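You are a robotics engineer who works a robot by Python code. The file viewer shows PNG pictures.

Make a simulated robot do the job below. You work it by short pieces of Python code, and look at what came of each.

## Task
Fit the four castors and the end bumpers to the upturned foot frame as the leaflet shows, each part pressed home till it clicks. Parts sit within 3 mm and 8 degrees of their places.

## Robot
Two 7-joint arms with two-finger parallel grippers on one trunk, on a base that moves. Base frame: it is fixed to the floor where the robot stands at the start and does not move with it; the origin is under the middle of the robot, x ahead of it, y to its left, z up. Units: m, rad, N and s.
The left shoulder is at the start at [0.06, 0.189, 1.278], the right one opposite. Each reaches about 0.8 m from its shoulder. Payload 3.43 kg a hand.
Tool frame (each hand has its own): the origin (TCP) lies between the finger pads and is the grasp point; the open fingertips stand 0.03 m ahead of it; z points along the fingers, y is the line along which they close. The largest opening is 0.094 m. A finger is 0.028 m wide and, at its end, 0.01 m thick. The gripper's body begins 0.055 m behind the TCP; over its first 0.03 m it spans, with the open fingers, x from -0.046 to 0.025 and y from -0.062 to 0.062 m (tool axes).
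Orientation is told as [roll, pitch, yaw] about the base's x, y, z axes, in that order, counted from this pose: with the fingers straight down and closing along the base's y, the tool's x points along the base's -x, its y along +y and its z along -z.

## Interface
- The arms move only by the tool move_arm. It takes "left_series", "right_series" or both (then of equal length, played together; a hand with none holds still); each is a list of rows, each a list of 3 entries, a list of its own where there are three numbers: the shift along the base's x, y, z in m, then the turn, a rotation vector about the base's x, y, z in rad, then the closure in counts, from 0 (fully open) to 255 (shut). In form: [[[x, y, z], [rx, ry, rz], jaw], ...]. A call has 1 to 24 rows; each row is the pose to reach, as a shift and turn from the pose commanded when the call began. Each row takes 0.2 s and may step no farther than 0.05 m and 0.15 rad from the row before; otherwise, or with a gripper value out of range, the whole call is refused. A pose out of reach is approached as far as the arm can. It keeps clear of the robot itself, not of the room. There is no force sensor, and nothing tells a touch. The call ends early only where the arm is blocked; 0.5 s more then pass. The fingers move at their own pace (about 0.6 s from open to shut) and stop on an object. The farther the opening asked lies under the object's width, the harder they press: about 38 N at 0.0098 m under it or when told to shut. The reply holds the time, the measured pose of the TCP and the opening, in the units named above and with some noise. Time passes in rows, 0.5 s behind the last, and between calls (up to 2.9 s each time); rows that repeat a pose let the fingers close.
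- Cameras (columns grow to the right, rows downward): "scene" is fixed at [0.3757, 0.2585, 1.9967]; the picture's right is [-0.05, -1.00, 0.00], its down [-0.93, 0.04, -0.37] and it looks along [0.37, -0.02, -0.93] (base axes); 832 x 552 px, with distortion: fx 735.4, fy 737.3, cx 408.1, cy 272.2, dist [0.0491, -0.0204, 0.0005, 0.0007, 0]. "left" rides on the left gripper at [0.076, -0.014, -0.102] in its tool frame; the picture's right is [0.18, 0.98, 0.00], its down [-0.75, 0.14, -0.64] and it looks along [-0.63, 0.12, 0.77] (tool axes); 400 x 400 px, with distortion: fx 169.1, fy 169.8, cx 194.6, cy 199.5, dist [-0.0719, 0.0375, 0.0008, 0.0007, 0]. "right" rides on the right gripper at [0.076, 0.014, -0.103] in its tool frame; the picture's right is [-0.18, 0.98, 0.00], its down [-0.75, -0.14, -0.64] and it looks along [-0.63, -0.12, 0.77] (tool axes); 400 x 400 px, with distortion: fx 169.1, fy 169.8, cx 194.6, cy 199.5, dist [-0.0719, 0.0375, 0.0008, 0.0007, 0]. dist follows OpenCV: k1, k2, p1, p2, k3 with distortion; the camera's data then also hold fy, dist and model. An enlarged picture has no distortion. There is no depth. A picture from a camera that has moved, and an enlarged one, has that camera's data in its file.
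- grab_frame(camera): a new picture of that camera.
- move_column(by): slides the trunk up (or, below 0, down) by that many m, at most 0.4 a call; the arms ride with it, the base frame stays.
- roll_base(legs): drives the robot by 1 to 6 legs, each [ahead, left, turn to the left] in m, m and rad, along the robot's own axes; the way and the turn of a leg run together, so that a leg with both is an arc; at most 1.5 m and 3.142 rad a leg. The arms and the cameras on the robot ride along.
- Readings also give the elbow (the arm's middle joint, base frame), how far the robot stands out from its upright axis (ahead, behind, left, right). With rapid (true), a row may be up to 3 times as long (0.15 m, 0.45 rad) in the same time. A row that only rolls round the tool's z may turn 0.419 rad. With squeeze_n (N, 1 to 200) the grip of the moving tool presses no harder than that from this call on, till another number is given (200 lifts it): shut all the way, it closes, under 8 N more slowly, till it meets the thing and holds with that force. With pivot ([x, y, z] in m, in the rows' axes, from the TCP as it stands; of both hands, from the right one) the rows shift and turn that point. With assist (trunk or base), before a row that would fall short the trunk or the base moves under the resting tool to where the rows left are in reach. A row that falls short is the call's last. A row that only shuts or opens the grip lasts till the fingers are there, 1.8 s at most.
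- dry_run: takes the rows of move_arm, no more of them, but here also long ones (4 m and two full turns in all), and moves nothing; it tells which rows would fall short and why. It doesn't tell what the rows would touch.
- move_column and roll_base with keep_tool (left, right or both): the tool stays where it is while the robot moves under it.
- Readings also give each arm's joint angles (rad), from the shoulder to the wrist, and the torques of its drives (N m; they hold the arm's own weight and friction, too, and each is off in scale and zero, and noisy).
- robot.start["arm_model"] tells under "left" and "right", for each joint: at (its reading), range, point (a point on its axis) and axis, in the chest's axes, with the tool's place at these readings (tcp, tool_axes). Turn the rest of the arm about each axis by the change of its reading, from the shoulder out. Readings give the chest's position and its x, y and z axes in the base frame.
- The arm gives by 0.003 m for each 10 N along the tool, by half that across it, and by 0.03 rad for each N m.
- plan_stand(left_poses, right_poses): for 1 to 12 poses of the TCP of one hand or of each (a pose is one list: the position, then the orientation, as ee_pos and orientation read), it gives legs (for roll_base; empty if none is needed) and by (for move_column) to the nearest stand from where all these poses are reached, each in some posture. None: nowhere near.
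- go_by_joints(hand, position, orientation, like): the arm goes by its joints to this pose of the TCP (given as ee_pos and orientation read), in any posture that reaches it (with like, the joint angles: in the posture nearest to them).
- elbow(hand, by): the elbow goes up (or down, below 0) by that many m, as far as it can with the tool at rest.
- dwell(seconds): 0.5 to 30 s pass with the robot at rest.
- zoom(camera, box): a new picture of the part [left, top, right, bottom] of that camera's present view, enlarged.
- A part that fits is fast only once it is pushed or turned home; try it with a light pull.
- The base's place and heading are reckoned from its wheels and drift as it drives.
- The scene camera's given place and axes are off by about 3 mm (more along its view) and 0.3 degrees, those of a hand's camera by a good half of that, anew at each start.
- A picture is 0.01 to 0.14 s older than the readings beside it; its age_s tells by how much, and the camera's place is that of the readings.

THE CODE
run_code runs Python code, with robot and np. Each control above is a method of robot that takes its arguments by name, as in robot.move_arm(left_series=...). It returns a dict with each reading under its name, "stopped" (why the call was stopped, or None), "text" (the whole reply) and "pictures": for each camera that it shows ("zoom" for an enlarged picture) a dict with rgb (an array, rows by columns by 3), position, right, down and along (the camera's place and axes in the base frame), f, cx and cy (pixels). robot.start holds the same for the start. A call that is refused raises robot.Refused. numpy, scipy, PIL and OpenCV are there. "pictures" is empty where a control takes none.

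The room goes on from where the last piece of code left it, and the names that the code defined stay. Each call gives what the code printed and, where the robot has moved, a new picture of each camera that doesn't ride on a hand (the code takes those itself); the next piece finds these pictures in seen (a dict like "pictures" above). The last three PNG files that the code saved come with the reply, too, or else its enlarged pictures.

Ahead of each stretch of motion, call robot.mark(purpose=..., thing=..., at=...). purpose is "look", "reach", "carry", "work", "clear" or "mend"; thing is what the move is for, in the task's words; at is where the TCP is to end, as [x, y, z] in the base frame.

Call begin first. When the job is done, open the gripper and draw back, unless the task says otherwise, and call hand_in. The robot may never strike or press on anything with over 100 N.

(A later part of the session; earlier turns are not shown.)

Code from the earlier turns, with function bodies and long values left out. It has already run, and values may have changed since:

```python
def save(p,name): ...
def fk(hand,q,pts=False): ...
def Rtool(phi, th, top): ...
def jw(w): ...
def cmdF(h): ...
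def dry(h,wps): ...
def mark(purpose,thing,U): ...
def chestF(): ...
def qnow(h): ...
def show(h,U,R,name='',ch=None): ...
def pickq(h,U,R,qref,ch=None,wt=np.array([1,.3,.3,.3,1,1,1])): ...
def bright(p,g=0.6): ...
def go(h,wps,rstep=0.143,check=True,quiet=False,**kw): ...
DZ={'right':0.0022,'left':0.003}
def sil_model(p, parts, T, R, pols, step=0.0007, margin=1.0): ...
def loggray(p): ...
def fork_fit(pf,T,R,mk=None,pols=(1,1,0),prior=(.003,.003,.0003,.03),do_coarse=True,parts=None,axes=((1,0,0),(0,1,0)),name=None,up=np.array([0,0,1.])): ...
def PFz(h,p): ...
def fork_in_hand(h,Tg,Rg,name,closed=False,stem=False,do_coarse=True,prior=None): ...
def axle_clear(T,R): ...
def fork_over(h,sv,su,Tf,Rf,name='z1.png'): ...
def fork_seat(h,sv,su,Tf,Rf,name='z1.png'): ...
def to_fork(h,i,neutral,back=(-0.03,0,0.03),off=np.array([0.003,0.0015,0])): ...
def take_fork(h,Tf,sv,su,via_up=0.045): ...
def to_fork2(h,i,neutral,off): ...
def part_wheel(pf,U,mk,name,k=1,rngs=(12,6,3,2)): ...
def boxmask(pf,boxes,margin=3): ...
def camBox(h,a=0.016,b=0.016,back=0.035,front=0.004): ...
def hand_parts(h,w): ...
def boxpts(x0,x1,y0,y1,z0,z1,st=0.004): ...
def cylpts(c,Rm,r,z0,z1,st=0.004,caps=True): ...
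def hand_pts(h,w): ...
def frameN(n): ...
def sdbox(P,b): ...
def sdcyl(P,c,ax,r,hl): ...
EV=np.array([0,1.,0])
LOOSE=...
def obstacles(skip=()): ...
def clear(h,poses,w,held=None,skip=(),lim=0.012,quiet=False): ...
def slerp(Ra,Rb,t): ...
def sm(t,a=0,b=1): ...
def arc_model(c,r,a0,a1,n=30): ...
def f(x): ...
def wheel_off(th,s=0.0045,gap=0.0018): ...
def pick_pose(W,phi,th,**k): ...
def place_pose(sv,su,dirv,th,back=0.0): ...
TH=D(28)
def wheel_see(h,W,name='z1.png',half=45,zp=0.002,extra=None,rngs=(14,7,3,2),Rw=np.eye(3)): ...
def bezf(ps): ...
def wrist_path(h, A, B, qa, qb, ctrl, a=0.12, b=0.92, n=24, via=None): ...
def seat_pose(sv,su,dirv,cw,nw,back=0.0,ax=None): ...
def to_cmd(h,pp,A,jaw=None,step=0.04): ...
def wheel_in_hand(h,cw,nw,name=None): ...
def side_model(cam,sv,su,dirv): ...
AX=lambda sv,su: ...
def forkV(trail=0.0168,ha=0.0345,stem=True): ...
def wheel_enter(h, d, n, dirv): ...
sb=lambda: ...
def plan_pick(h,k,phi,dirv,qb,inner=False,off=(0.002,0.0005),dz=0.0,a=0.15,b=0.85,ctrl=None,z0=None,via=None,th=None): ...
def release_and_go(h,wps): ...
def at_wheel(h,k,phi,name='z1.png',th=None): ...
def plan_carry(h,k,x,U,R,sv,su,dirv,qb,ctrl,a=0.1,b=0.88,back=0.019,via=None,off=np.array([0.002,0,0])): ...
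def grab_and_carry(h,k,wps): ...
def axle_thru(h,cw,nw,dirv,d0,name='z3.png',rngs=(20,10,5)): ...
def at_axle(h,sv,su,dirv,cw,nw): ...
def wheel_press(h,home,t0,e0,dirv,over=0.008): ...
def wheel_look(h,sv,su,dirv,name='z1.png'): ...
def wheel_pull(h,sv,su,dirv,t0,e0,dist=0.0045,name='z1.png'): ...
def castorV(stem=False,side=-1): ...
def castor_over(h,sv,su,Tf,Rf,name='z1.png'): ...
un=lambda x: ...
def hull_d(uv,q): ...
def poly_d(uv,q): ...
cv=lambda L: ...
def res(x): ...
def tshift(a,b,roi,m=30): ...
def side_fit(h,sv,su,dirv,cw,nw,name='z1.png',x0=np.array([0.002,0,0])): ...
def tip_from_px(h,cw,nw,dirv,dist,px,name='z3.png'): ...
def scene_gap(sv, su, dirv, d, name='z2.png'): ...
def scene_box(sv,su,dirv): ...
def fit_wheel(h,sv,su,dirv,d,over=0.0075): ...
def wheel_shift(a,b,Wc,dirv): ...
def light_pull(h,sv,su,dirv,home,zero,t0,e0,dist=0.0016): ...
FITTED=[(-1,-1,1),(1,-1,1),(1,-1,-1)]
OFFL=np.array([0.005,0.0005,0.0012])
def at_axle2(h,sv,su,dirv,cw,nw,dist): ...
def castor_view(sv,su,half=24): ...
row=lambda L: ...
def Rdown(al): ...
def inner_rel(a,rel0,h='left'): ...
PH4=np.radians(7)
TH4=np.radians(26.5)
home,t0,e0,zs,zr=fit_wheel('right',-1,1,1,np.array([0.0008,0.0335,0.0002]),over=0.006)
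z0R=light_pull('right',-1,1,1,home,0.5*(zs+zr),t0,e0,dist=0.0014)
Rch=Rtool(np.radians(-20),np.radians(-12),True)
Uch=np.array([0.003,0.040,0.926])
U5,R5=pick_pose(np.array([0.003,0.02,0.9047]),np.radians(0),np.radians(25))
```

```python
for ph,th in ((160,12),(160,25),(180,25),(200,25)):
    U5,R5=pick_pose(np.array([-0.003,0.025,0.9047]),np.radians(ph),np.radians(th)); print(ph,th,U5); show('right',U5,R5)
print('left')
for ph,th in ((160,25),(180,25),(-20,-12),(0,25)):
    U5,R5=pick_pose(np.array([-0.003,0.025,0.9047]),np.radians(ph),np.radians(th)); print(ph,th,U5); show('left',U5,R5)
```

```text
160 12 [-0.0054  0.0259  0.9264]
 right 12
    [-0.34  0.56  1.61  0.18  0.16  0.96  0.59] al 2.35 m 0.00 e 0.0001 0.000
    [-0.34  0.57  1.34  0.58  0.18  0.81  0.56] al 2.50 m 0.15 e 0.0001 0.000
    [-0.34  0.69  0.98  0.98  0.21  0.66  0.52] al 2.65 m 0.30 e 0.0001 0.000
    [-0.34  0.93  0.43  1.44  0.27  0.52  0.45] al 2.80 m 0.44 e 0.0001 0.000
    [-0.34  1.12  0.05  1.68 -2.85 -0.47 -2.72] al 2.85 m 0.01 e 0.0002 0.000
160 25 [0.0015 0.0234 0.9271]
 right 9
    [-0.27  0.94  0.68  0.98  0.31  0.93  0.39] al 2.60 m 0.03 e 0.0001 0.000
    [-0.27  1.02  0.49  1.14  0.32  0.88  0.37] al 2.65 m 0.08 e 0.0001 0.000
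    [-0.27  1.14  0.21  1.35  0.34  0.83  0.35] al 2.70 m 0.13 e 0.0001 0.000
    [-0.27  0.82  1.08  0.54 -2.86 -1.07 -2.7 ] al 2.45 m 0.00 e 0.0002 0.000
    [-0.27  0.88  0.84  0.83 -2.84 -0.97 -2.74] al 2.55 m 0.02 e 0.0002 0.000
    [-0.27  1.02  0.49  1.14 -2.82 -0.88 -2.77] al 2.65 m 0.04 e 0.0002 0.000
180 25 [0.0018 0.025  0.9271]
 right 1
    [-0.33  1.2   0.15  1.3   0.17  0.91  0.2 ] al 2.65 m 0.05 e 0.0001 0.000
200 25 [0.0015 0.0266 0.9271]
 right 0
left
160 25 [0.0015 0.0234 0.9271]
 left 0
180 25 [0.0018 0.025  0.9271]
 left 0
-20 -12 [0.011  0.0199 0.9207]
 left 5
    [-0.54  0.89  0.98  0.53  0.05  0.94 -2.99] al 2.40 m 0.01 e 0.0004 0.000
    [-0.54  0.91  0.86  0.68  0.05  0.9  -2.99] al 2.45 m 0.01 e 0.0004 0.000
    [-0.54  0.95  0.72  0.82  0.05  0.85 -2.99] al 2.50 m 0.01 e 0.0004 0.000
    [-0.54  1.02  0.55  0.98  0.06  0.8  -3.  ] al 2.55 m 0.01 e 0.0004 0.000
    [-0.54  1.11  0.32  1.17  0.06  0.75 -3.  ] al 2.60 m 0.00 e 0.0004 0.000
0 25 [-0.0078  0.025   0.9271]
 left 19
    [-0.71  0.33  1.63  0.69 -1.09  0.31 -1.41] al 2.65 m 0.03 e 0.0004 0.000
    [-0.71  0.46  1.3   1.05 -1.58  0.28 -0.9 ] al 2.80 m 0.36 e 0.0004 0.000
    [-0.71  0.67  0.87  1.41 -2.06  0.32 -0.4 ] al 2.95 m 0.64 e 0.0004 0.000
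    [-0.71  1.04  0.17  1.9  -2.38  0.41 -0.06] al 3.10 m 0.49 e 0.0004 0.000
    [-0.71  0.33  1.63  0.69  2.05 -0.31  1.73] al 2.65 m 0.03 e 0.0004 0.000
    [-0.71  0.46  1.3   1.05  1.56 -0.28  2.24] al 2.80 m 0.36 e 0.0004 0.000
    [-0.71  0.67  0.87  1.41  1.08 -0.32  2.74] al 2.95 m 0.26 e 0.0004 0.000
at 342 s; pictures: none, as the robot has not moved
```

```python
h='right'; Uc,Rc=cmdF(h)
Pw=z0R+[-0.012,-0.05,0.055]
pos=bezf([z0R,z0R+[0,-0.045,0.012],Pw]); wps=[(pos(t),Rc,jw(0.062),0.025) for t in np.linspace(0,1,7)[1:]]
clear(h,[(U+[-0.002,0,0.002],R) for U,R,_,_ in wps],0.062,lim=0.02); r=dry(h,[w[:2] for w in wps]); assert 'every row' in r['text']
mark('clear','wheel',Pw); go(h,[(z0R,None,255,0.005)],quiet=True); go(h,[(None,None,jw(0.062))],quiet=True); go(h,wps)
x,U,R,dg=at_wheel('left',4,PH4,th=TH4)
save(bright(castor_view(-1,1,24),0.7),'z2.png')
```

```text
clear: fing-F-111 6.3@0, fing-fork-11 14.3@0
right dry: every row is in reach
right at [ 0.1013 -0.2183  1.0488] err [-1.4 -0.   2.2] mrad [2. 4. 5.] w 0.0626 q [ 0.54  1.44 -0.18  1.12 -2.28 -1.56  0.64] tq [-0.01, -17.17, -8.85, -4.1, 0.52, -0.9, 0.01] elb [-0.08 -0.29  1.31]
efit d [0.52 0.09 1.2 ] n 240 / 240 med px 0.27
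wheel [0.1168 0.0464 0.9057] tcp [0.1129 0.0457 0.9287]
to go mm (tool-azimuth axes) [-1.7  0.2 -0.6] rot [ 1. -4. -1.]
at 344 s; pictures: scene, z1.png, z2.png
```

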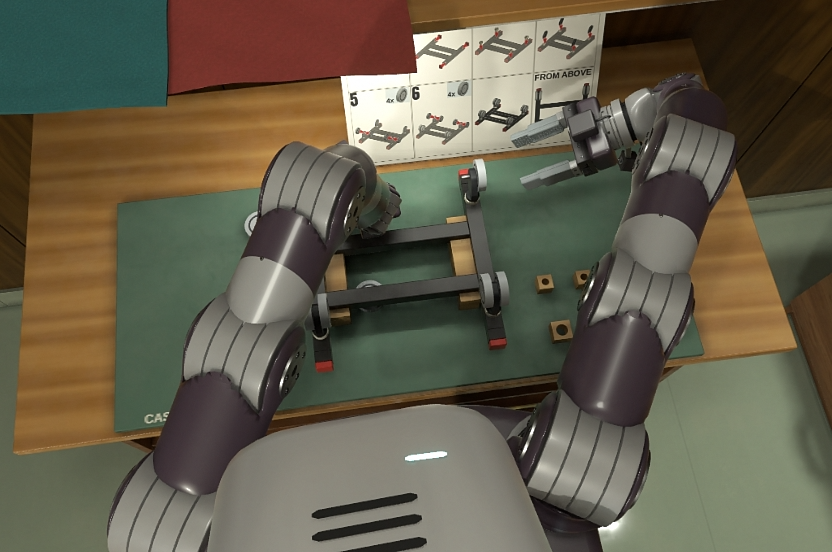

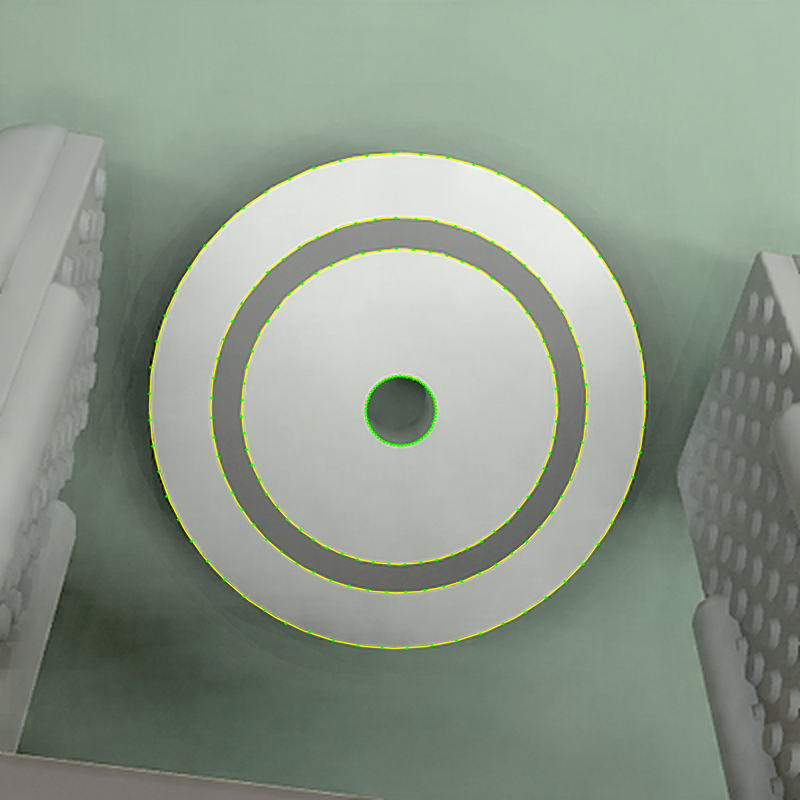

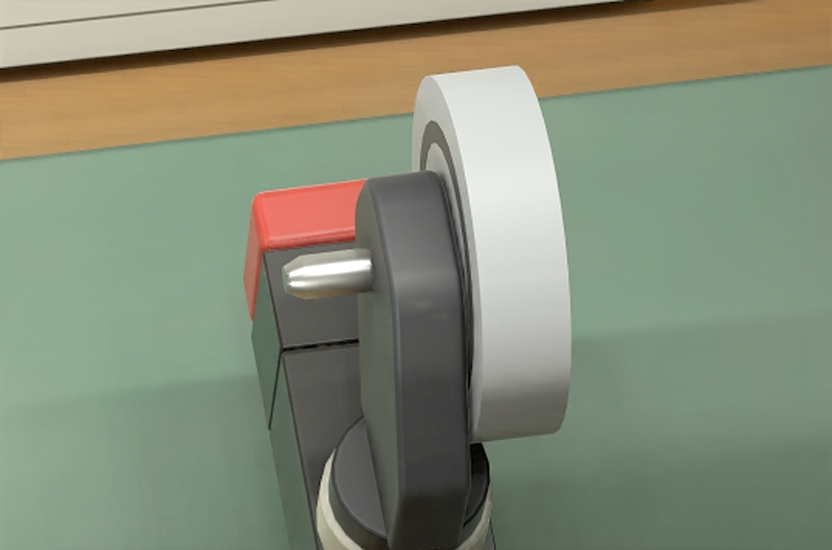

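```python
h='left'; Uc,Rc=cmdF(h)
mark('reach','wheel',Uc+dg); go(h,[(Uc+dg*[1,1,0.8],None,jw(0.057),0.005)],quiet=True)
x,U,R,dg=at_wheel('left',4,PH4,th=TH4)
wps,cwL,nwL=plan_carry('left',4,x,U,R,-1,1,-1,[-.34,1.19,.42,.9,-1.65,-.96,.76],lambda A,B:[A+[0,0,0.11],A+[-0.01,-0.03,0.17],B+[-0.01,0.01,0.13],B+[0,0.003,0.07]],a=0.12,b=0.86,back=0.0185,off=OFFL)
```

```text
efit d [0.41 0.46 1.41] n 237 / 240 med px 0.30
wheel [0.1157 0.0458 0.9059] tcp [0.1103 0.045  0.9282]
to go mm (tool-azimuth axes) [-0.2  0.   0.1] rot [-1. -8.  1.]
  q [-0.53  0.94  0.23  1.53 -1.33  0.28 -1.23] -> [-0.27  1.07  0.45  0.97 -1.65 -1.05  0.72]
  clear: body-sheets 1.6@15, wheel-axle-11 6.0@27, cam-axle11 11.9@26, wheel-sock-11 13.2@27, cam-stop11 15.9@27, fing-stop11 16.1@0, wheel-fork-11 18.0@27, fing-fork-11 20.2@27, cam-bar1 20.3@27, wheel-rail-1 20.4@27, body-fork11 20.7@0, cam-sock11 21.6@27, wheel-mat 22.4@0, cam-fork11 22.5@25, fing-axle-11 23.4@27, fing-block1 24.3@0, fing-mat 24.5@0, body-axle11 24.7@0
left dry: every row is in reach
at 345 s; pictures: scene, z1.png
```

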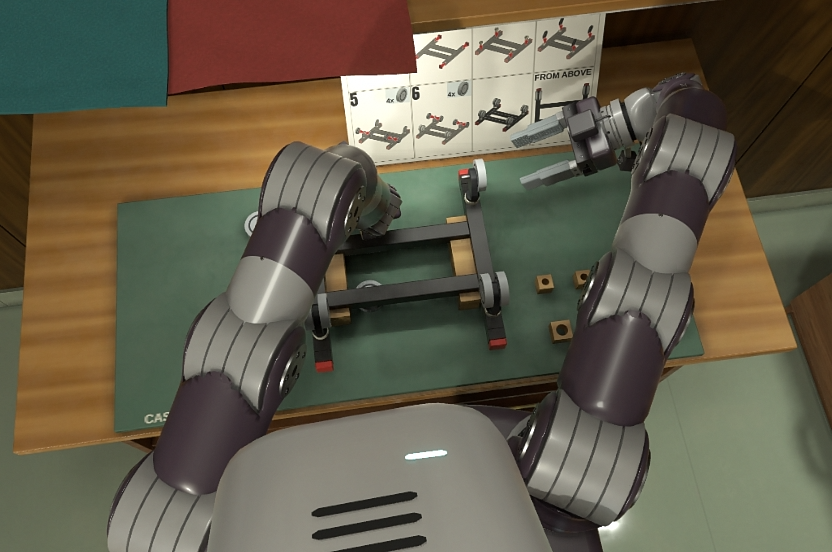

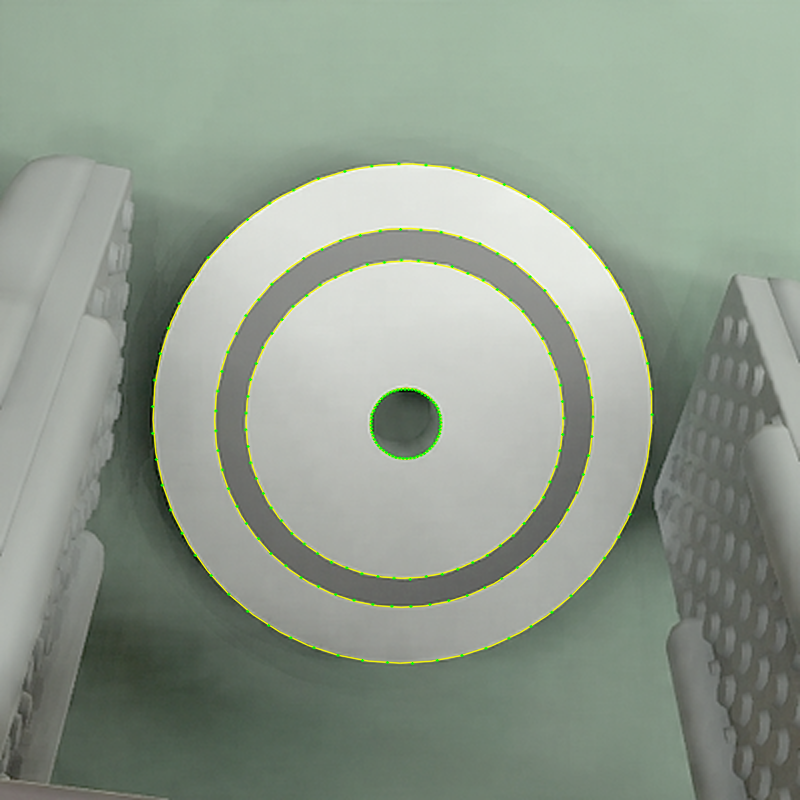

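```python
_clear=clear
def clear40(*a,**k): k['lim']=0.05; r=_clear(*a,quiet=True,**{kk:v for kk,v in k.items() if kk!='quiet'}); print('  clear:',', '.join('%s-%s %.1f@%d'%(p,o,d*1000,i) for (p,o),(d,i) in sorted(r.items(),key=lambda x:x[1][0]) if d<0.022 or o in('sheets','shelf','leaf'))); return r
clear=clear40
wps,cwL,nwL=plan_carry('left',4,x,U,R,-1,1,-1,[-.34,1.19,.42,.9,-1.65,-.96,.76],lambda A,B:[A+[0,0,0.09],A+[-0.04,-0.04,0.10],B+[-0.045,0.01,0.045],B+[0,0.002,0.065]],a=0.12,b=0.86,back=0.0185,off=OFFL)
print(np.round([w[0] for w in wps[::2]],3))
```

```text
q [-0.54  1.07  0.03  1.65 -1.5   0.27 -1.04] -> [-0.28  1.06  0.57  0.87 -1.65 -1.05  0.72]
  clear: wheel-axle-11 6.0@27, cam-axle11 12.1@26, wheel-sock-11 13.2@27, fing-stop11 14.0@0, cam-stop11 15.9@27, wheel-mat 18.0@0, wheel-fork-11 18.0@27, body-fork11 20.0@0, wheel-bar1 20.0@4, fing-mat 20.1@0, fing-fork-11 20.2@27, cam-bar1 20.3@27, wheel-rail-1 20.4@27, cam-fork11 20.9@24, cam-sock11 21.6@27, body-axle11 21.8@0, body-sheets 32.6@13
left dry: every row is in reach
[[ 0.111  0.045  0.942]
 [ 0.107  0.04   0.969]
 [ 0.103  0.032  0.986]
 [ 0.097  0.023  0.999]
 [ 0.093  0.011  1.01 ]
 [ 0.09  -0.001  1.018]
 [ 0.088 -0.014  1.024]
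 [ 0.088 -0.026  1.029]
 [ 0.09  -0.038  1.032]
 [ 0.094 -0.048  1.034]
 [ 0.099 -0.057  1.033]
 [ 0.105 -0.063  1.029]
 [ 0.11  -0.067  1.022]
 [ 0.116 -0.071  1.005]]
at 345 s; pictures: scene
```

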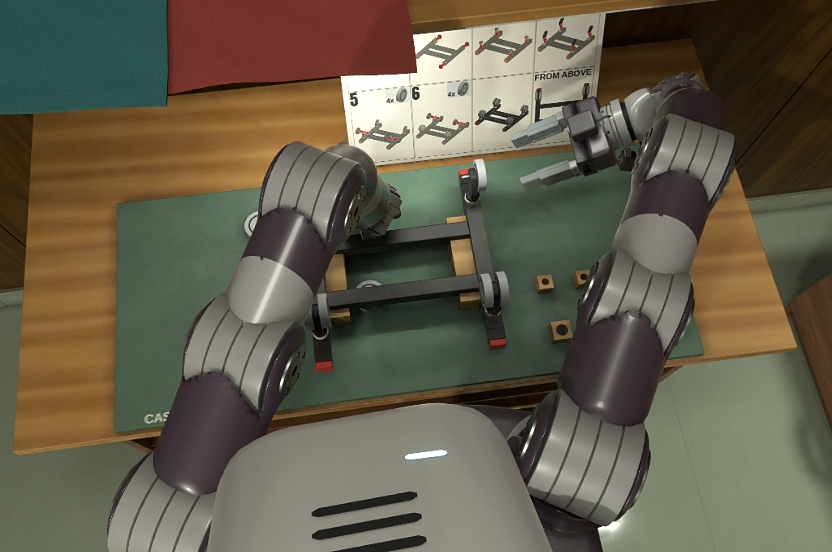

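```python
def arm_pts(h,q,ch=None):
    c,C=ch or chestF(); T,R,P,Ax=fk(h,q,True); return [c+C@p for p in P]
def fore_check(h,wps,q0=None,verbose=True):
    q=qnow(h) if q0 is None else q0; ch=chestF(); out=[]
    for i,w in enumerate(wps):
        qq=pickq(h,w[0]+[0,0,DZ[h]],w[1],q,ch,wt=np.ones(7))
        if qq is None: continue
        q=qq; P=arm_pts(h,q,ch); seg=np.linspace(P[3],P[5],30)
        d=min(sdbox(seg,(0.072,0.3,-0.04,0.56,1.29,1.31)).min(),sdbox(seg,(0.16,0.6,-1,1,1.268,1.31)).min()); out.append((d,i,P[3],P[5],q))
    d,i,el,wr,q=min(out,key=lambda x:x[0])
    print('forearm axis to sheets/shelf: now %.0f, min %.0f mm @%d elbow'%(out[0][0]*1000,d*1000,i),np.round(el,3),'wrist',np.round(wr,3),'end %.0f'%(out[-1][0]*1000)); return out
o=fore_check('left',wps); print([int(a[0]*1000) for a in o])
print(np.round(arm_pts('left',qnow('left')),3))
```

```text
forearm axis to sheets/shelf: now 118, min 66 mm @20 elbow [-0.069  0.154  1.382] wrist [0.081 0.105 1.16 ] end 98
[117, 112, 109, 103, 102, 98, 95, 91, 88, 85, 83, 80, 77, 75, 72, 73, 71, 69, 68, 66, 65, 71, 71, 72, 74, 85, 89, 97]
[[-0.356  0.248  1.178]
 [-0.355  0.248  1.278]
 [-0.224  0.173  1.326]
 [-0.085  0.093  1.354]
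 [-0.032  0.063  1.284]
 [ 0.021  0.033  1.11 ]
 [ 0.052  0.037  1.047]]
at 345 s; pictures: none, as the robot has not moved
```

```python
wps,cwL,nwL=plan_carry('left',4,x,U,R,-1,1,-1,[-.34,1.19,.42,.9,-1.65,-.96,.76],lambda A,B:[A+[0,0,0.10],A+[-0.06,-0.04,0.085],B+[-0.08,0.01,0.03],B+[-0.012,0.002,0.045]],a=0.12,b=0.86,back=0.0185,off=OFFL)
o=fore_check('left',wps); print([int(a[0]*1000) for a in o])
```

```text
q [-0.54  1.04  0.09  1.63 -1.5   0.27 -1.04] -> [-0.28  1.07  0.55  0.93 -1.61 -1.05  0.67]
  clear: wheel-axle-11 6.0@27, wheel-sock-11 13.2@27, cam-axle11 13.4@26, fing-stop11 14.4@0, wheel-bar1 15.4@4, cam-stop11 15.9@27, fing-bar1 17.6@7, wheel-fork-11 18.0@27, cam-fork11 18.2@23, wheel-mat 19.5@0, body-fork11 20.2@0, fing-fork-11 20.2@27, cam-bar1 20.3@27, wheel-rail-1 20.4@27, fing-axle-11 21.6@25, fing-mat 21.6@0, cam-sock11 21.6@27, body-sheets 44.2@12
left dry: every row is in reach
forearm axis to sheets/shelf: now 118, min 87 mm @22 elbow [-0.077  0.16   1.343] wrist [0.084 0.111 1.129] end 98
[117, 112, 110, 106, 102, 100, 97, 98, 99, 100, 98, 97, 96, 94, 93, 92, 91, 90, 88, 88, 87, 86, 86, 87, 88, 94, 94, 97]
at 345 s; pictures: scene
```

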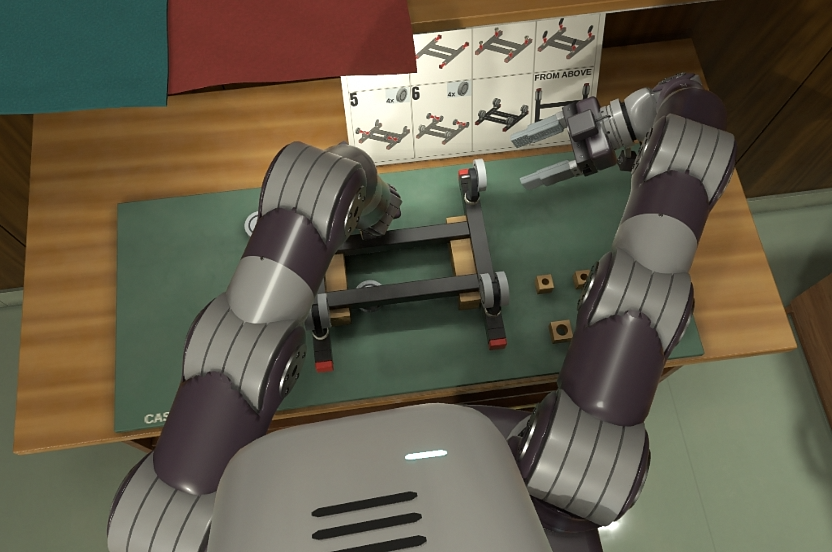

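```python
grab_and_carry('left',4,wps)
cwL,nwL,d,d2,n=at_axle2('left',-1,1,-1,cwL,nwL,0.030)
```

```text
width 0.0483
left at [ 0.1144 -0.0718  0.9901] err [-2.5 -0.6 -1.1] mrad [-8.  4. -2.] w 0.0479 q [-0.28  1.3   0.22  1.03 -1.6  -1.05  0.65] tq [0.16, -16.35, -9.44, -4.16, 0.65, -0.88, -0.05] elb [-0.06  0.16  1.29]
efit d [ 0.16 -0.04  0.02 -0.86] n 162 / 180 med px 0.36
efit d [-0.04 -0.26] n 117 / 119 med px 1.38
frame shift [ 2.5  0.  -0.8] axle-wheel [ -0.9 -32.6   0.4] wheel axis [ 0.    -1.     0.009]
efit d [0.48 0.23] n 36 / 90 med px 0.23
axle-wheel through the hole [ -0.45 -30.     0.59]
px per mm along v in the scene zoom [-6.9225  0.8184]
at 350 s; pictures: scene, z1.png, z3.png, z2.png
```

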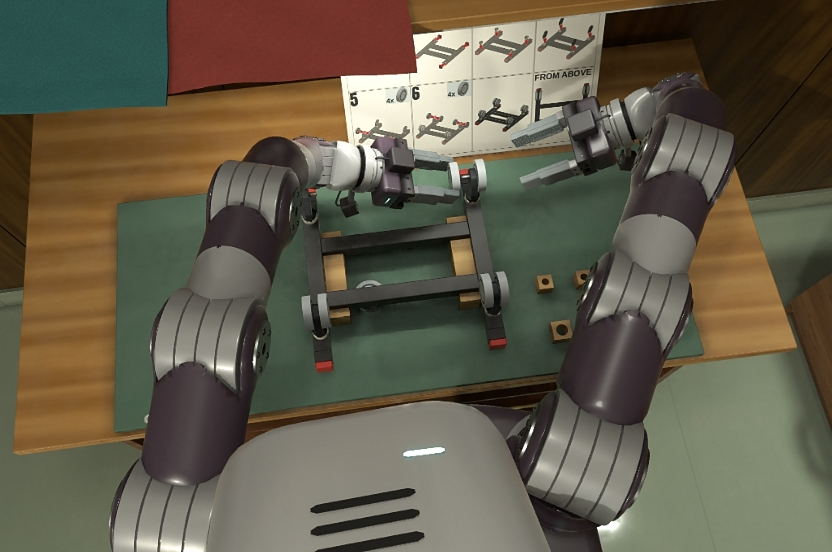

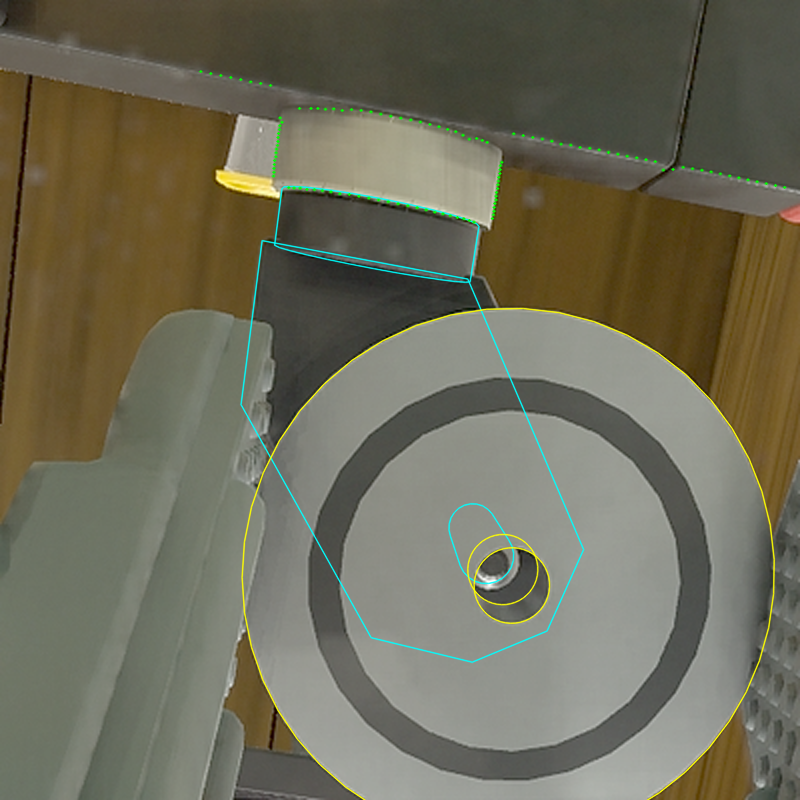

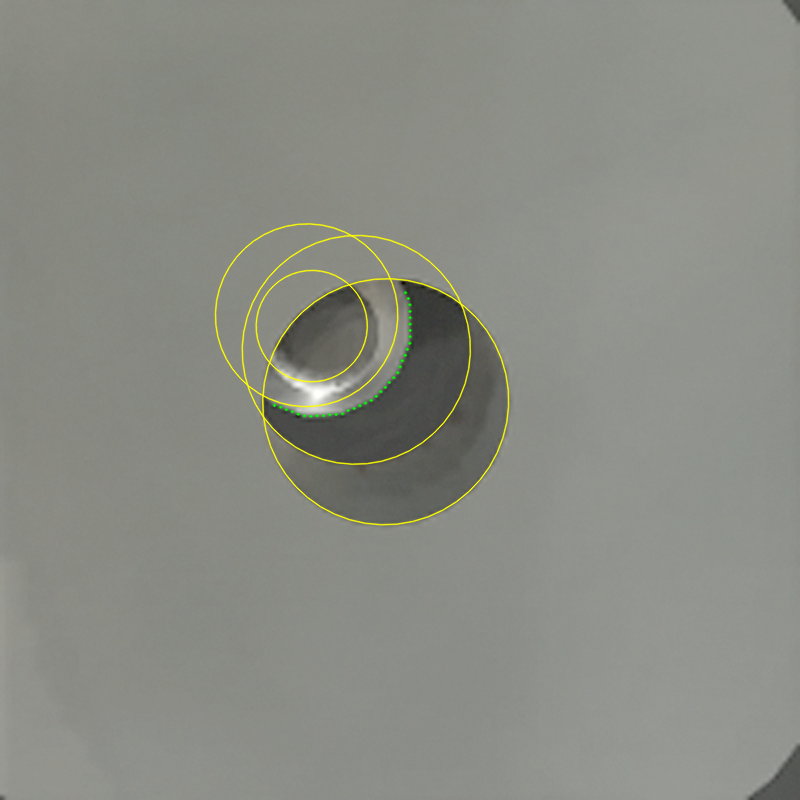

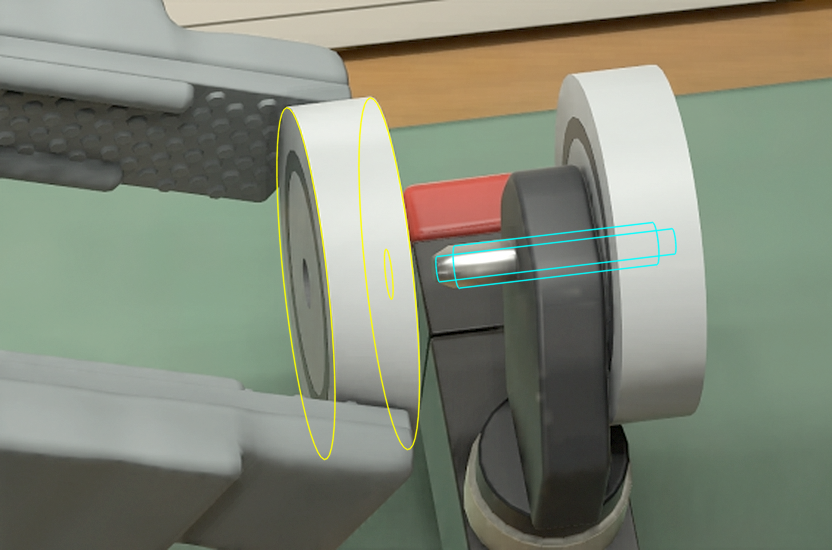

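```python
home,t0,e0,zs,zr=fit_wheel('left',-1,1,-1,np.array([-0.0004,-0.0297,0.0005]),over=0.006)
```

```text
left at [ 0.1148 -0.0837  0.9923] err [-1.7  0.2  0.6] mrad [-3.  3.  1.] w 0.0479 q [-0.31  1.32  0.22  1.02 -1.6  -1.03  0.67] tq [0.83, -16.34, -9.6, -4.36, 0.63, -0.93, -0.06] elb [-0.06  0.16  1.29]
force by hand ~ [-0.   1.4  0.8]
lag [0.8 0.8 1.7]
left at [ 0.1148 -0.0898  0.9922] err [-1.6  6.2  0.5] mrad [-3.  3. -1.] w 0.0479 q [-0.33  1.33  0.2   1.   -1.59 -1.02  0.69] tq [-3.05, -17.19, -11.08, -5.9, 1.32, -0.77, 0.06] elb [-0.06  0.15  1.29]
force by hand ~ [  3.9 -10.9  -2.5]
lag [0.4 6.4 0.8]
wheel moved [-0.61 -6.95  0.  ] zero by scene 0.9 by reading -0.4 (mm past home)
at 352 s; pictures: scene, z1.png, z2.png
```

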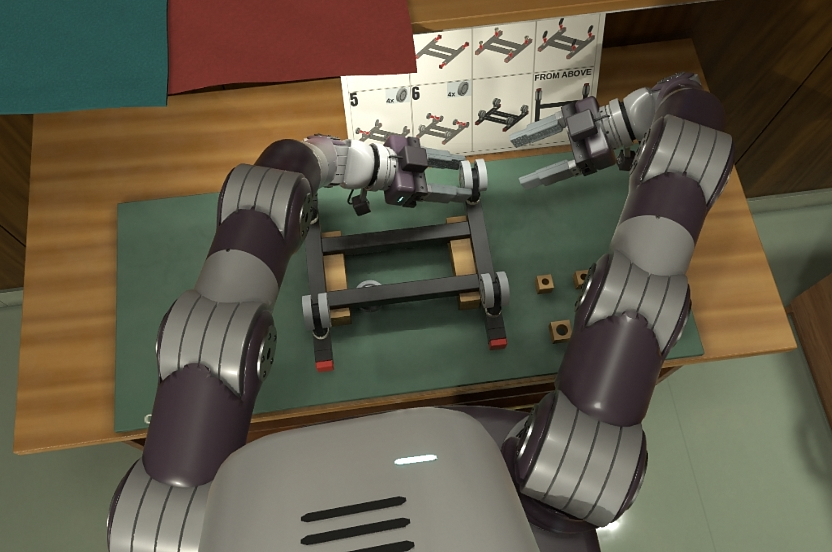

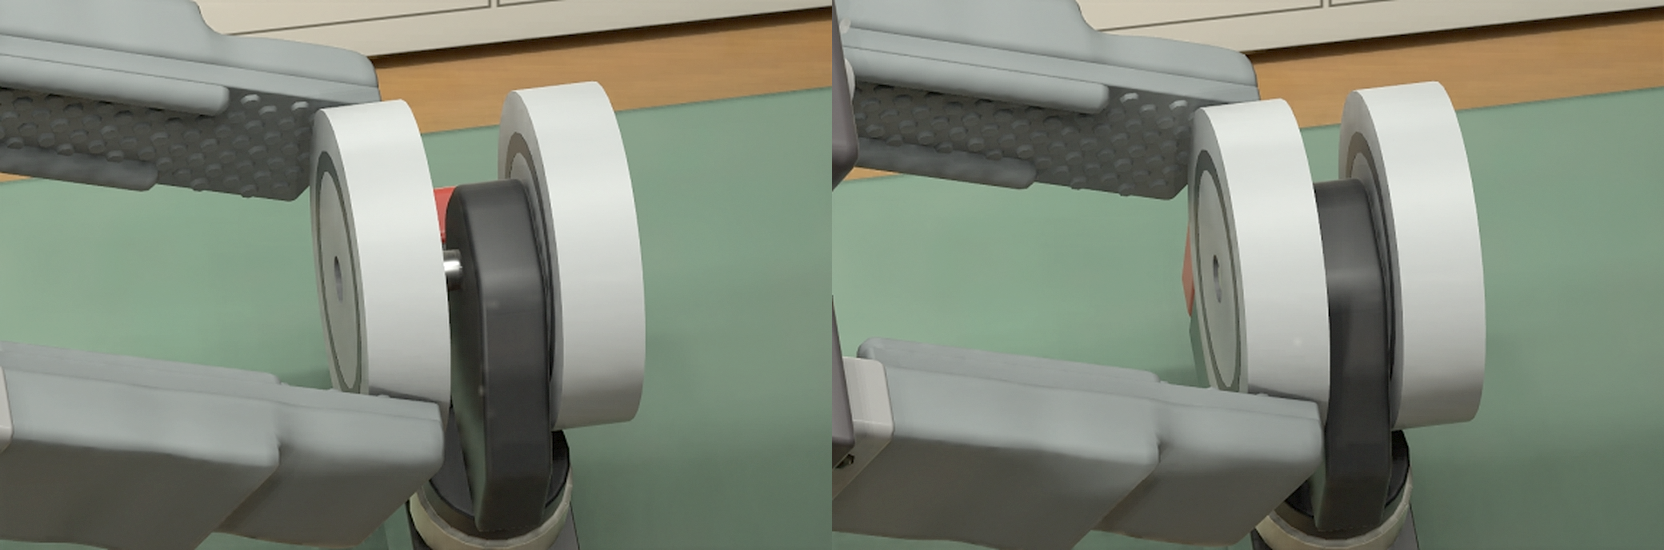

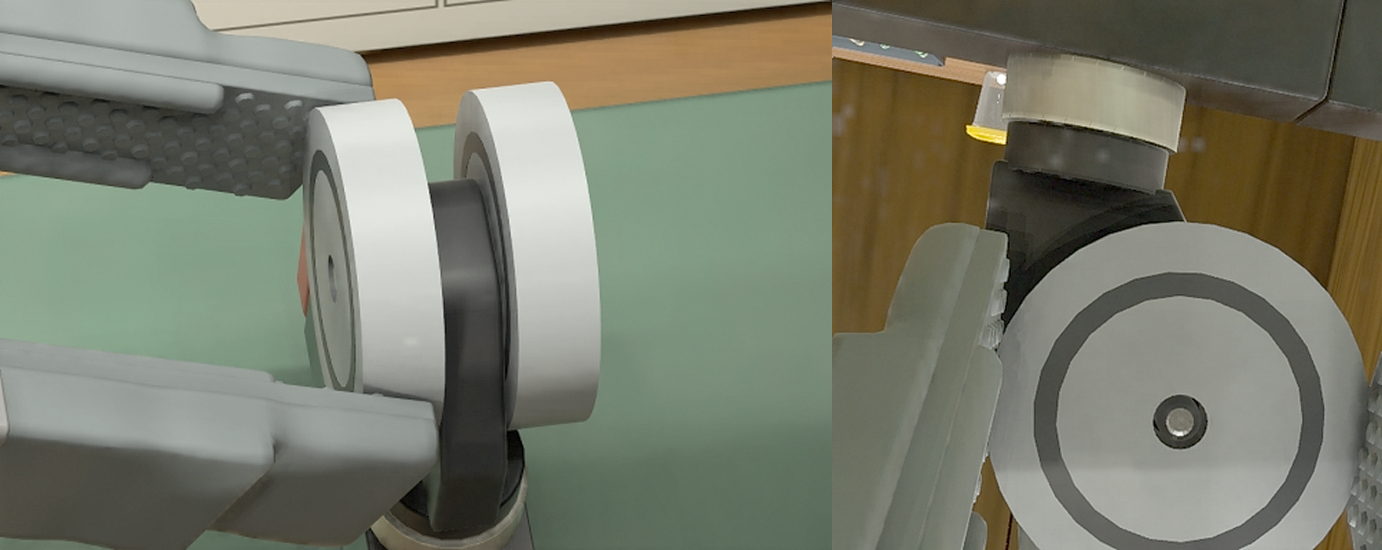

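```python
z0L=light_pull('left',-1,1,-1,home,home@(-EV)+0.0005,t0,e0,dist=0.0015)
```

```text
force by hand ~ [ 1.7  2.3 -1.1]
lag [ 0.5 -0.5  0.7] wheel moved [-0.01 -0.02  0.  ] socket shift in hand picture px [ 0.29 -0.17]
at 353 s; pictures: scene, z1.png
```

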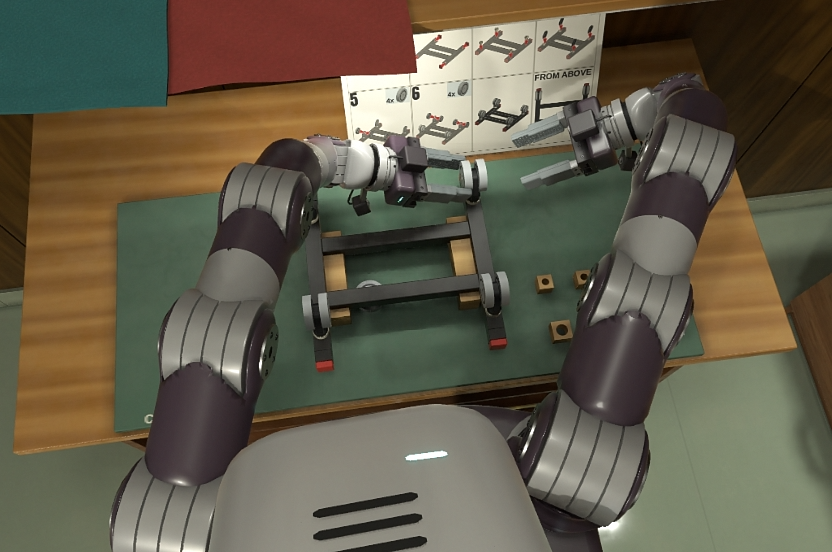

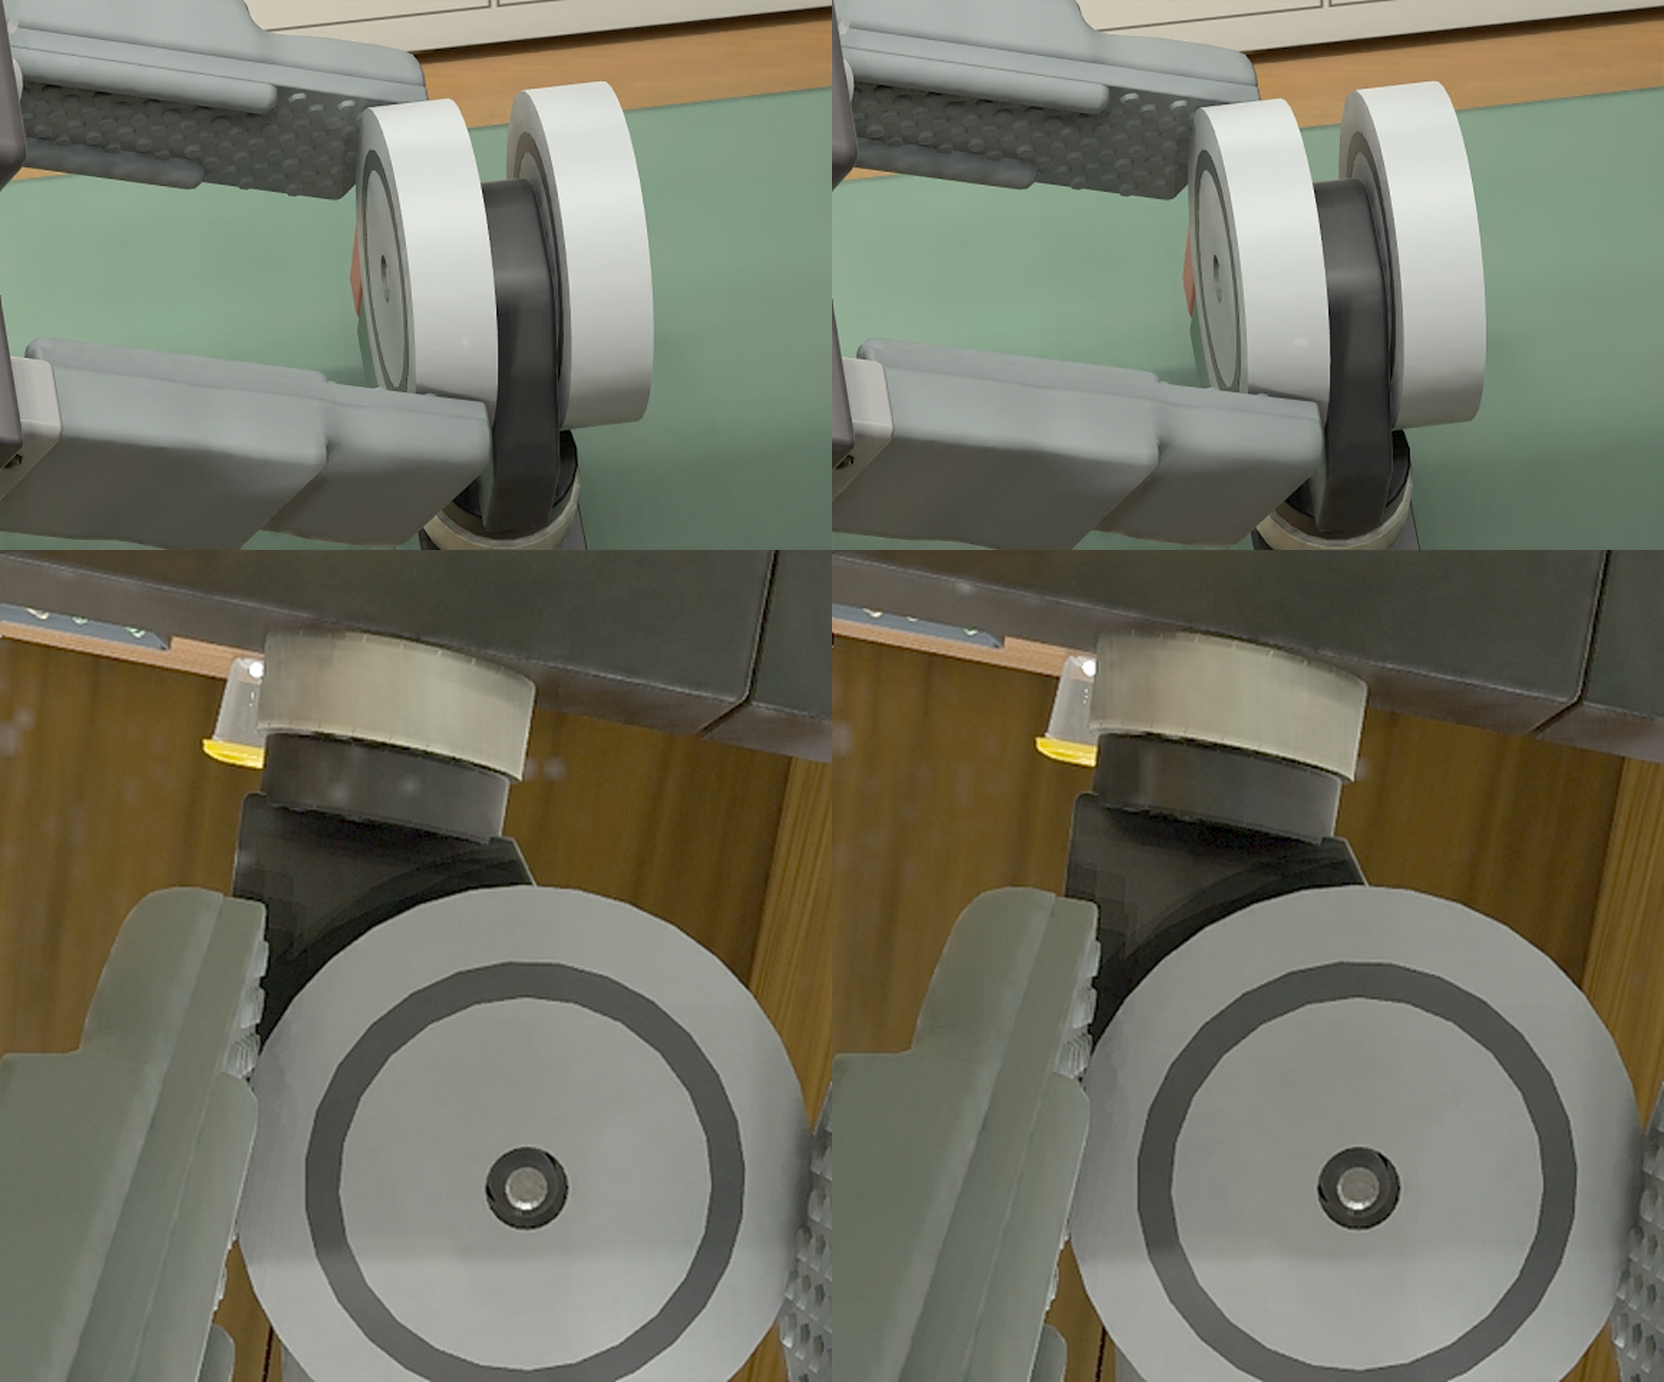

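```python
FITTED.append((-1,1,-1))
for ph in (-60,-40,-20,-10,0):
    U1,R1=pick_pose(np.r_[LOOSE[1],0.9047],np.radians(ph),TH); print(ph); clear('left',[(U1,R1)],0.062); show('left',U1,R1)
print(qnow('left'))
```

```text
-60
  clear: fing-mat 3.5@0, fing-W1 6.0@0
 left 20
    [0.13 0.71 1.52 0.13 0.72 0.73 1.43] al 2.35 m 0.09 e 0.0001 0.000
    [0.13 0.7  1.27 0.53 0.85 0.62 1.26] al 2.50 m 0.34 e 0.0001 0.000
    [0.13 0.81 0.9  0.94 1.04 0.53 1.04] al 2.65 m 0.43 e 0.0001 0.000
    [0.13 1.07 0.29 1.44 1.29 0.47 0.75] al 2.80 m 0.49 e 0.0001 0.000
    [ 0.13  0.71  1.52  0.13 -2.42 -0.73 -1.71] al 2.35 m 0.09 e 0.0002 0.000
    [ 0.13  0.7   1.27  0.53 -2.29 -0.62 -1.88] al 2.50 m 0.39 e 0.0002 0.000
    [ 0.13  0.81  0.9   0.94 -2.1  -0.53 -2.1 ] al 2.65 m 0.75 e 0.0002 0.000
    [ 0.13  1.07  0.29  1.44 -1.85 -0.47 -2.39] al 2.80 m 0.61 e 0.0002 0.000
-40
  clear: fing-mat 3.5@0, fing-W1 6.0@0
 left 20
    [0.08 0.55 1.61 0.29 0.83 0.47 1.65] al 2.45 m 0.05 e 0.0001 0.000
    [0.08 0.59 1.32 0.68 1.1  0.38 1.35] al 2.60 m 0.33 e 0.0001 0.000
    [0.08 0.73 0.94 1.08 1.49 0.34 0.94] al 2.75 m 0.62 e 0.0001 0.000
    [0.08 1.01 0.33 1.56 1.9  0.36 0.5 ] al 2.90 m 0.60 e 0.0001 0.000
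    [ 0.08  0.55  1.61  0.29 -2.31 -0.47 -1.49] al 2.45 m 0.05 e 0.0002 0.000
    [ 0.08  0.59  1.32  0.68 -2.04 -0.38 -1.79] al 2.60 m 0.33 e 0.0002 0.000
    [ 0.08  0.73  0.94  1.08 -1.66 -0.34 -2.2 ] al 2.75 m 0.72 e 0.0002 0.000
    [ 0.08  1.01  0.33  1.56 -1.25 -0.36 -2.64] al 2.90 m 0.36 e 0.0002 0.000
-20
  clear: fing-mat 3.5@0, fing-W1 6.0@0
 left 20
    [0.01 0.47 1.58 0.5  0.92 0.21 1.91] al 2.55 m 0.07 e 0.0002 0.000
    [0.01 0.56 1.26 0.88 1.7  0.17 1.12] al 2.70 m 0.39 e 0.0001 0.000
    [0.01 0.74 0.84 1.27 2.36 0.24 0.45] al 2.85 m 0.50 e 0.0001 0.000
    [0.01 1.13 0.07 1.81 2.65 0.36 0.15] al 3.00 m 0.21 e 0.0001 0.000
    [ 0.01  0.47  1.58  0.5  -2.22 -0.21 -1.23] al 2.55 m 0.07 e 0.0002 0.000
    [ 0.01  0.56  1.26  0.88 -1.44 -0.17 -2.02] al 2.70 m 0.39 e 0.0002 0.000
    [ 0.01  0.74  0.84  1.27 -0.78 -0.24 -2.69] al 2.85 m 0.31 e 0.0002 0.000
    [ 0.01  1.13  0.07  1.81 -0.49 -0.36 -3.  ] al 3.00 m 0.01 e 0.0002 0.000
-10
  clear: fing-mat 3.5@0, fing-W1 6.0@0, body-axle11 17.1@0, body-fork11 21.8@0
 left 14
    [-0.04  0.45  1.62  0.48  0.56  0.12  2.46] al 2.55 m 0.04 e 0.0002 0.000
    [-0.04  0.5   1.42  0.74  1.49  0.07  1.53] al 2.65 m 0.24 e 0.0002 0.000
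    [-0.04  0.58  1.18  0.99  2.53  0.12  0.49] al 2.75 m 0.33 e 0.0002 0.000
    [-0.04  0.71  0.89  1.25  2.81  0.21  0.2 ] al 2.85 m 0.05 e 0.0002 0.000
    [-0.04  0.45  1.62  0.48 -2.58 -0.12 -0.68] al 2.55 m 0.04 e 0.0002 0.000
    [-0.04  0.5   1.42  0.74 -1.65 -0.07 -1.61] al 2.65 m 0.24 e 0.0002 0.000
    [-0.04  0.58  1.18  0.99 -0.61 -0.12 -2.65] al 2.75 m 0.35 e 0.0002 0.000
    [-0.04  0.71  0.89  1.25 -0.33 -0.21 -2.94] al 2.85 m 0.06 e 0.0002 0.000
0
  clear: fing-mat 3.5@0, fing-W1 6.0@0, body-axle11 7.9@0, body-rail1 14.7@0, body-fork11 19.1@0
 left 11
    [-0.09  0.45  1.62  0.48 -0.36  0.11 -2.71] al 2.55 m 0.04 e 0.0002 0.000
    [-0.09  0.47  1.52  0.61 -0.63  0.07 -2.44] al 2.60 m 0.13 e 0.0002 0.000
    [-0.09  0.49  1.42  0.74 -1.49  0.04 -1.57] al 2.65 m 0.24 e 0.0002 0.000
    [-0.09  0.53  1.31  0.86 -2.46  0.06 -0.6 ] al 2.70 m 0.35 e 0.0002 0.000
    [-0.09  0.58  1.18  0.99 -2.77  0.1  -0.3 ] al 2.75 m 0.10 e 0.0002 0.000
    [-0.09  0.45  1.62  0.48  2.78 -0.11  0.43] al 2.55 m 0.04 e 0.0002 0.000
    [-0.09  0.49  1.42  0.74  1.65 -0.04  1.57] al 2.65 m 0.24 e 0.0002 0.000
    [-0.09  0.58  1.18  0.99  0.38 -0.1   2.84] al 2.75 m 0.16 e 0.0002 0.000
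[-0.319  1.323  0.209  1.005 -1.592 -1.03   0.681]
at 353 s; pictures: none, as the robot has not moved
```

```python
PH1=np.radians(-30)
wps=plan_pick('left',1,PH1,-1,[0.05,0.62,1.15,0.95,-1.7,-0.27,-2.0],off=(0.003,-0.0005),dz=0.0009,z0=z0L,a=0.1,b=0.85,
  ctrl=lambda A,B:[A+[0,0.012,0.085],A+[-0.10,0.05,0.08],np.array([-0.03,0.13,1.04]),B+[-0.06,0.02,0.13],B+[0,0,0.09]])
o=fore_check('left',wps); print([int(a[0]*1000) for a in o]); print(np.round([w[0] for w in wps[::2]],3))
```

```text
q [-0.3   1.1   0.37  1.08 -1.6  -1.04  0.67] -> [ 0.04  0.4   1.08  1.22 -1.64 -0.26 -2.01]
  clear: fing-mat 4.4@23, fing-W1 6.0@23, fing-F-11-1 6.0@0, fing-fork-11 8.1@0, fing-fork11 19.5@17, fing-F-111 20.2@0, body-sheets 42.2@8
left dry: every row is in reach
forearm axis to sheets/shelf: now 88, min 70 mm @4 elbow [-0.073  0.164  1.379] wrist [0.078 0.12  1.157] end 119
[88, 83, 81, 73, 69, 70, 72, 81, 86, 94, 100, 106, 110, 113, 113, 113, 112, 110, 107, 106, 105, 105, 109, 119]
[[ 0.115 -0.088  1.007]
 [ 0.104 -0.078  1.03 ]
 [ 0.083 -0.056  1.047]
 [ 0.061 -0.023  1.055]
 [ 0.043  0.019  1.056]
 [ 0.033  0.065  1.053]
 [ 0.033  0.111  1.047]
 [ 0.042  0.152  1.039]
 [ 0.058  0.185  1.028]
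 [ 0.077  0.207  1.012]
 [ 0.096  0.217  0.989]
 [ 0.111  0.219  0.95 ]]
at 353 s; pictures: scene
```

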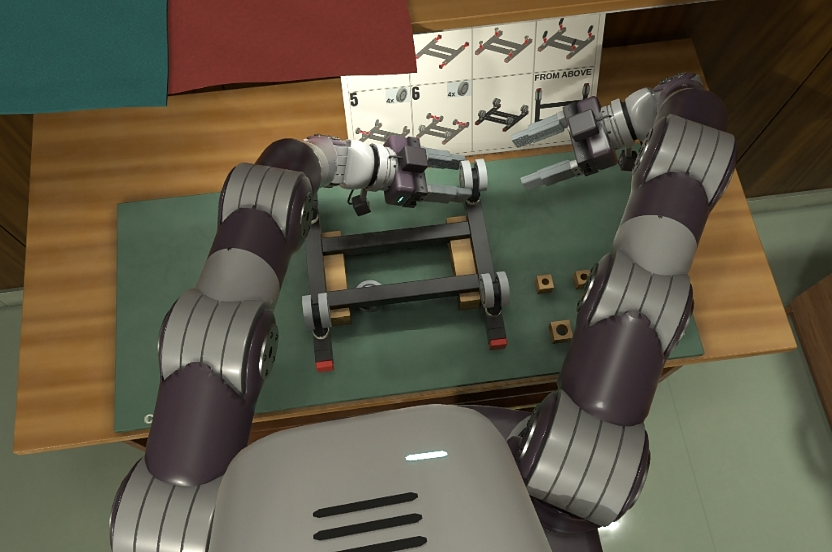

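```python
wps=plan_pick('left',1,PH1,-1,[0.05,0.62,1.15,0.95,-1.7,-0.27,-2.0],off=(0.003,-0.0005),dz=0.0009,z0=z0L,a=0.2,b=0.88,
  ctrl=lambda A,B:[A+[0,0.035,0.07],A+[-0.12,0.05,0.06],np.array([-0.03,0.13,1.05]),B+[-0.06,0.025,0.135],B+[0,0,0.09]])
o=fore_check('left',wps); print([int(a[0]*1000) for a in o])
res=_clear('left',[(w[0]+[-0.003,0,0.003],w[1]) for w in wps],0.062,lim=0.012,quiet=True)
bad={k:v for k,v in res.items() if k[1] not in('mat','W1') and v[0]<0.0045}; print(bad)
assert min(a[0] for a in o)>0.075 and not bad
mark('clear','wheel',z0L); go('left',[(z0L,None,255,0.005)],quiet=True)
release_and_go('left',wps)
x,U,R,dg=at_wheel('left',1,PH1)
save(bright(castor_view(-1,1,24),0.7),'z2.png')
```

```text
q [-0.24  1.01  0.34  1.35 -1.57 -1.06  0.49] -> [ 0.05  0.45  1.07  1.18 -1.65 -0.26 -2.01]
  clear: fing-mat 4.4@21, fing-W1 6.0@21, fing-F-11-1 9.4@0, cam-fork11 16.6@1, cam-axle11 19.1@0
left dry: every row is in reach
forearm axis to sheets/shelf: now 88, min 84 mm @1 elbow [-0.069  0.168  1.337] wrist [0.094 0.123 1.123] end 119
[87, 83, 87, 87, 88, 91, 99, 105, 110, 114, 116, 116, 115, 113, 111, 108, 105, 104, 104, 106, 111, 119]
{}
left at [0.1132 0.2201 0.9265] err [0.2 1.2 1.6] mrad [ 5.  6. -2.] w 0.0619 q [ 0.04  0.62  1.14  0.95 -1.61 -0.25 -2.05] tq [0.08, -12.47, -8.51, -4.09, 0.22, -0.2, -0.08] elb [-0.11  0.26  1.34]
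efit d [ 0.18 -0.4   0.95] n 240 / 240 med px 0.31
wheel [0.1169 0.2167 0.9055] tcp [0.112  0.2206 0.9282]
to go mm (tool-azimuth axes) [-0.3 -0.9 -0.3] rot [-5. -7.  2.]
at 359 s; pictures: scene, z1.png, z2.png
```

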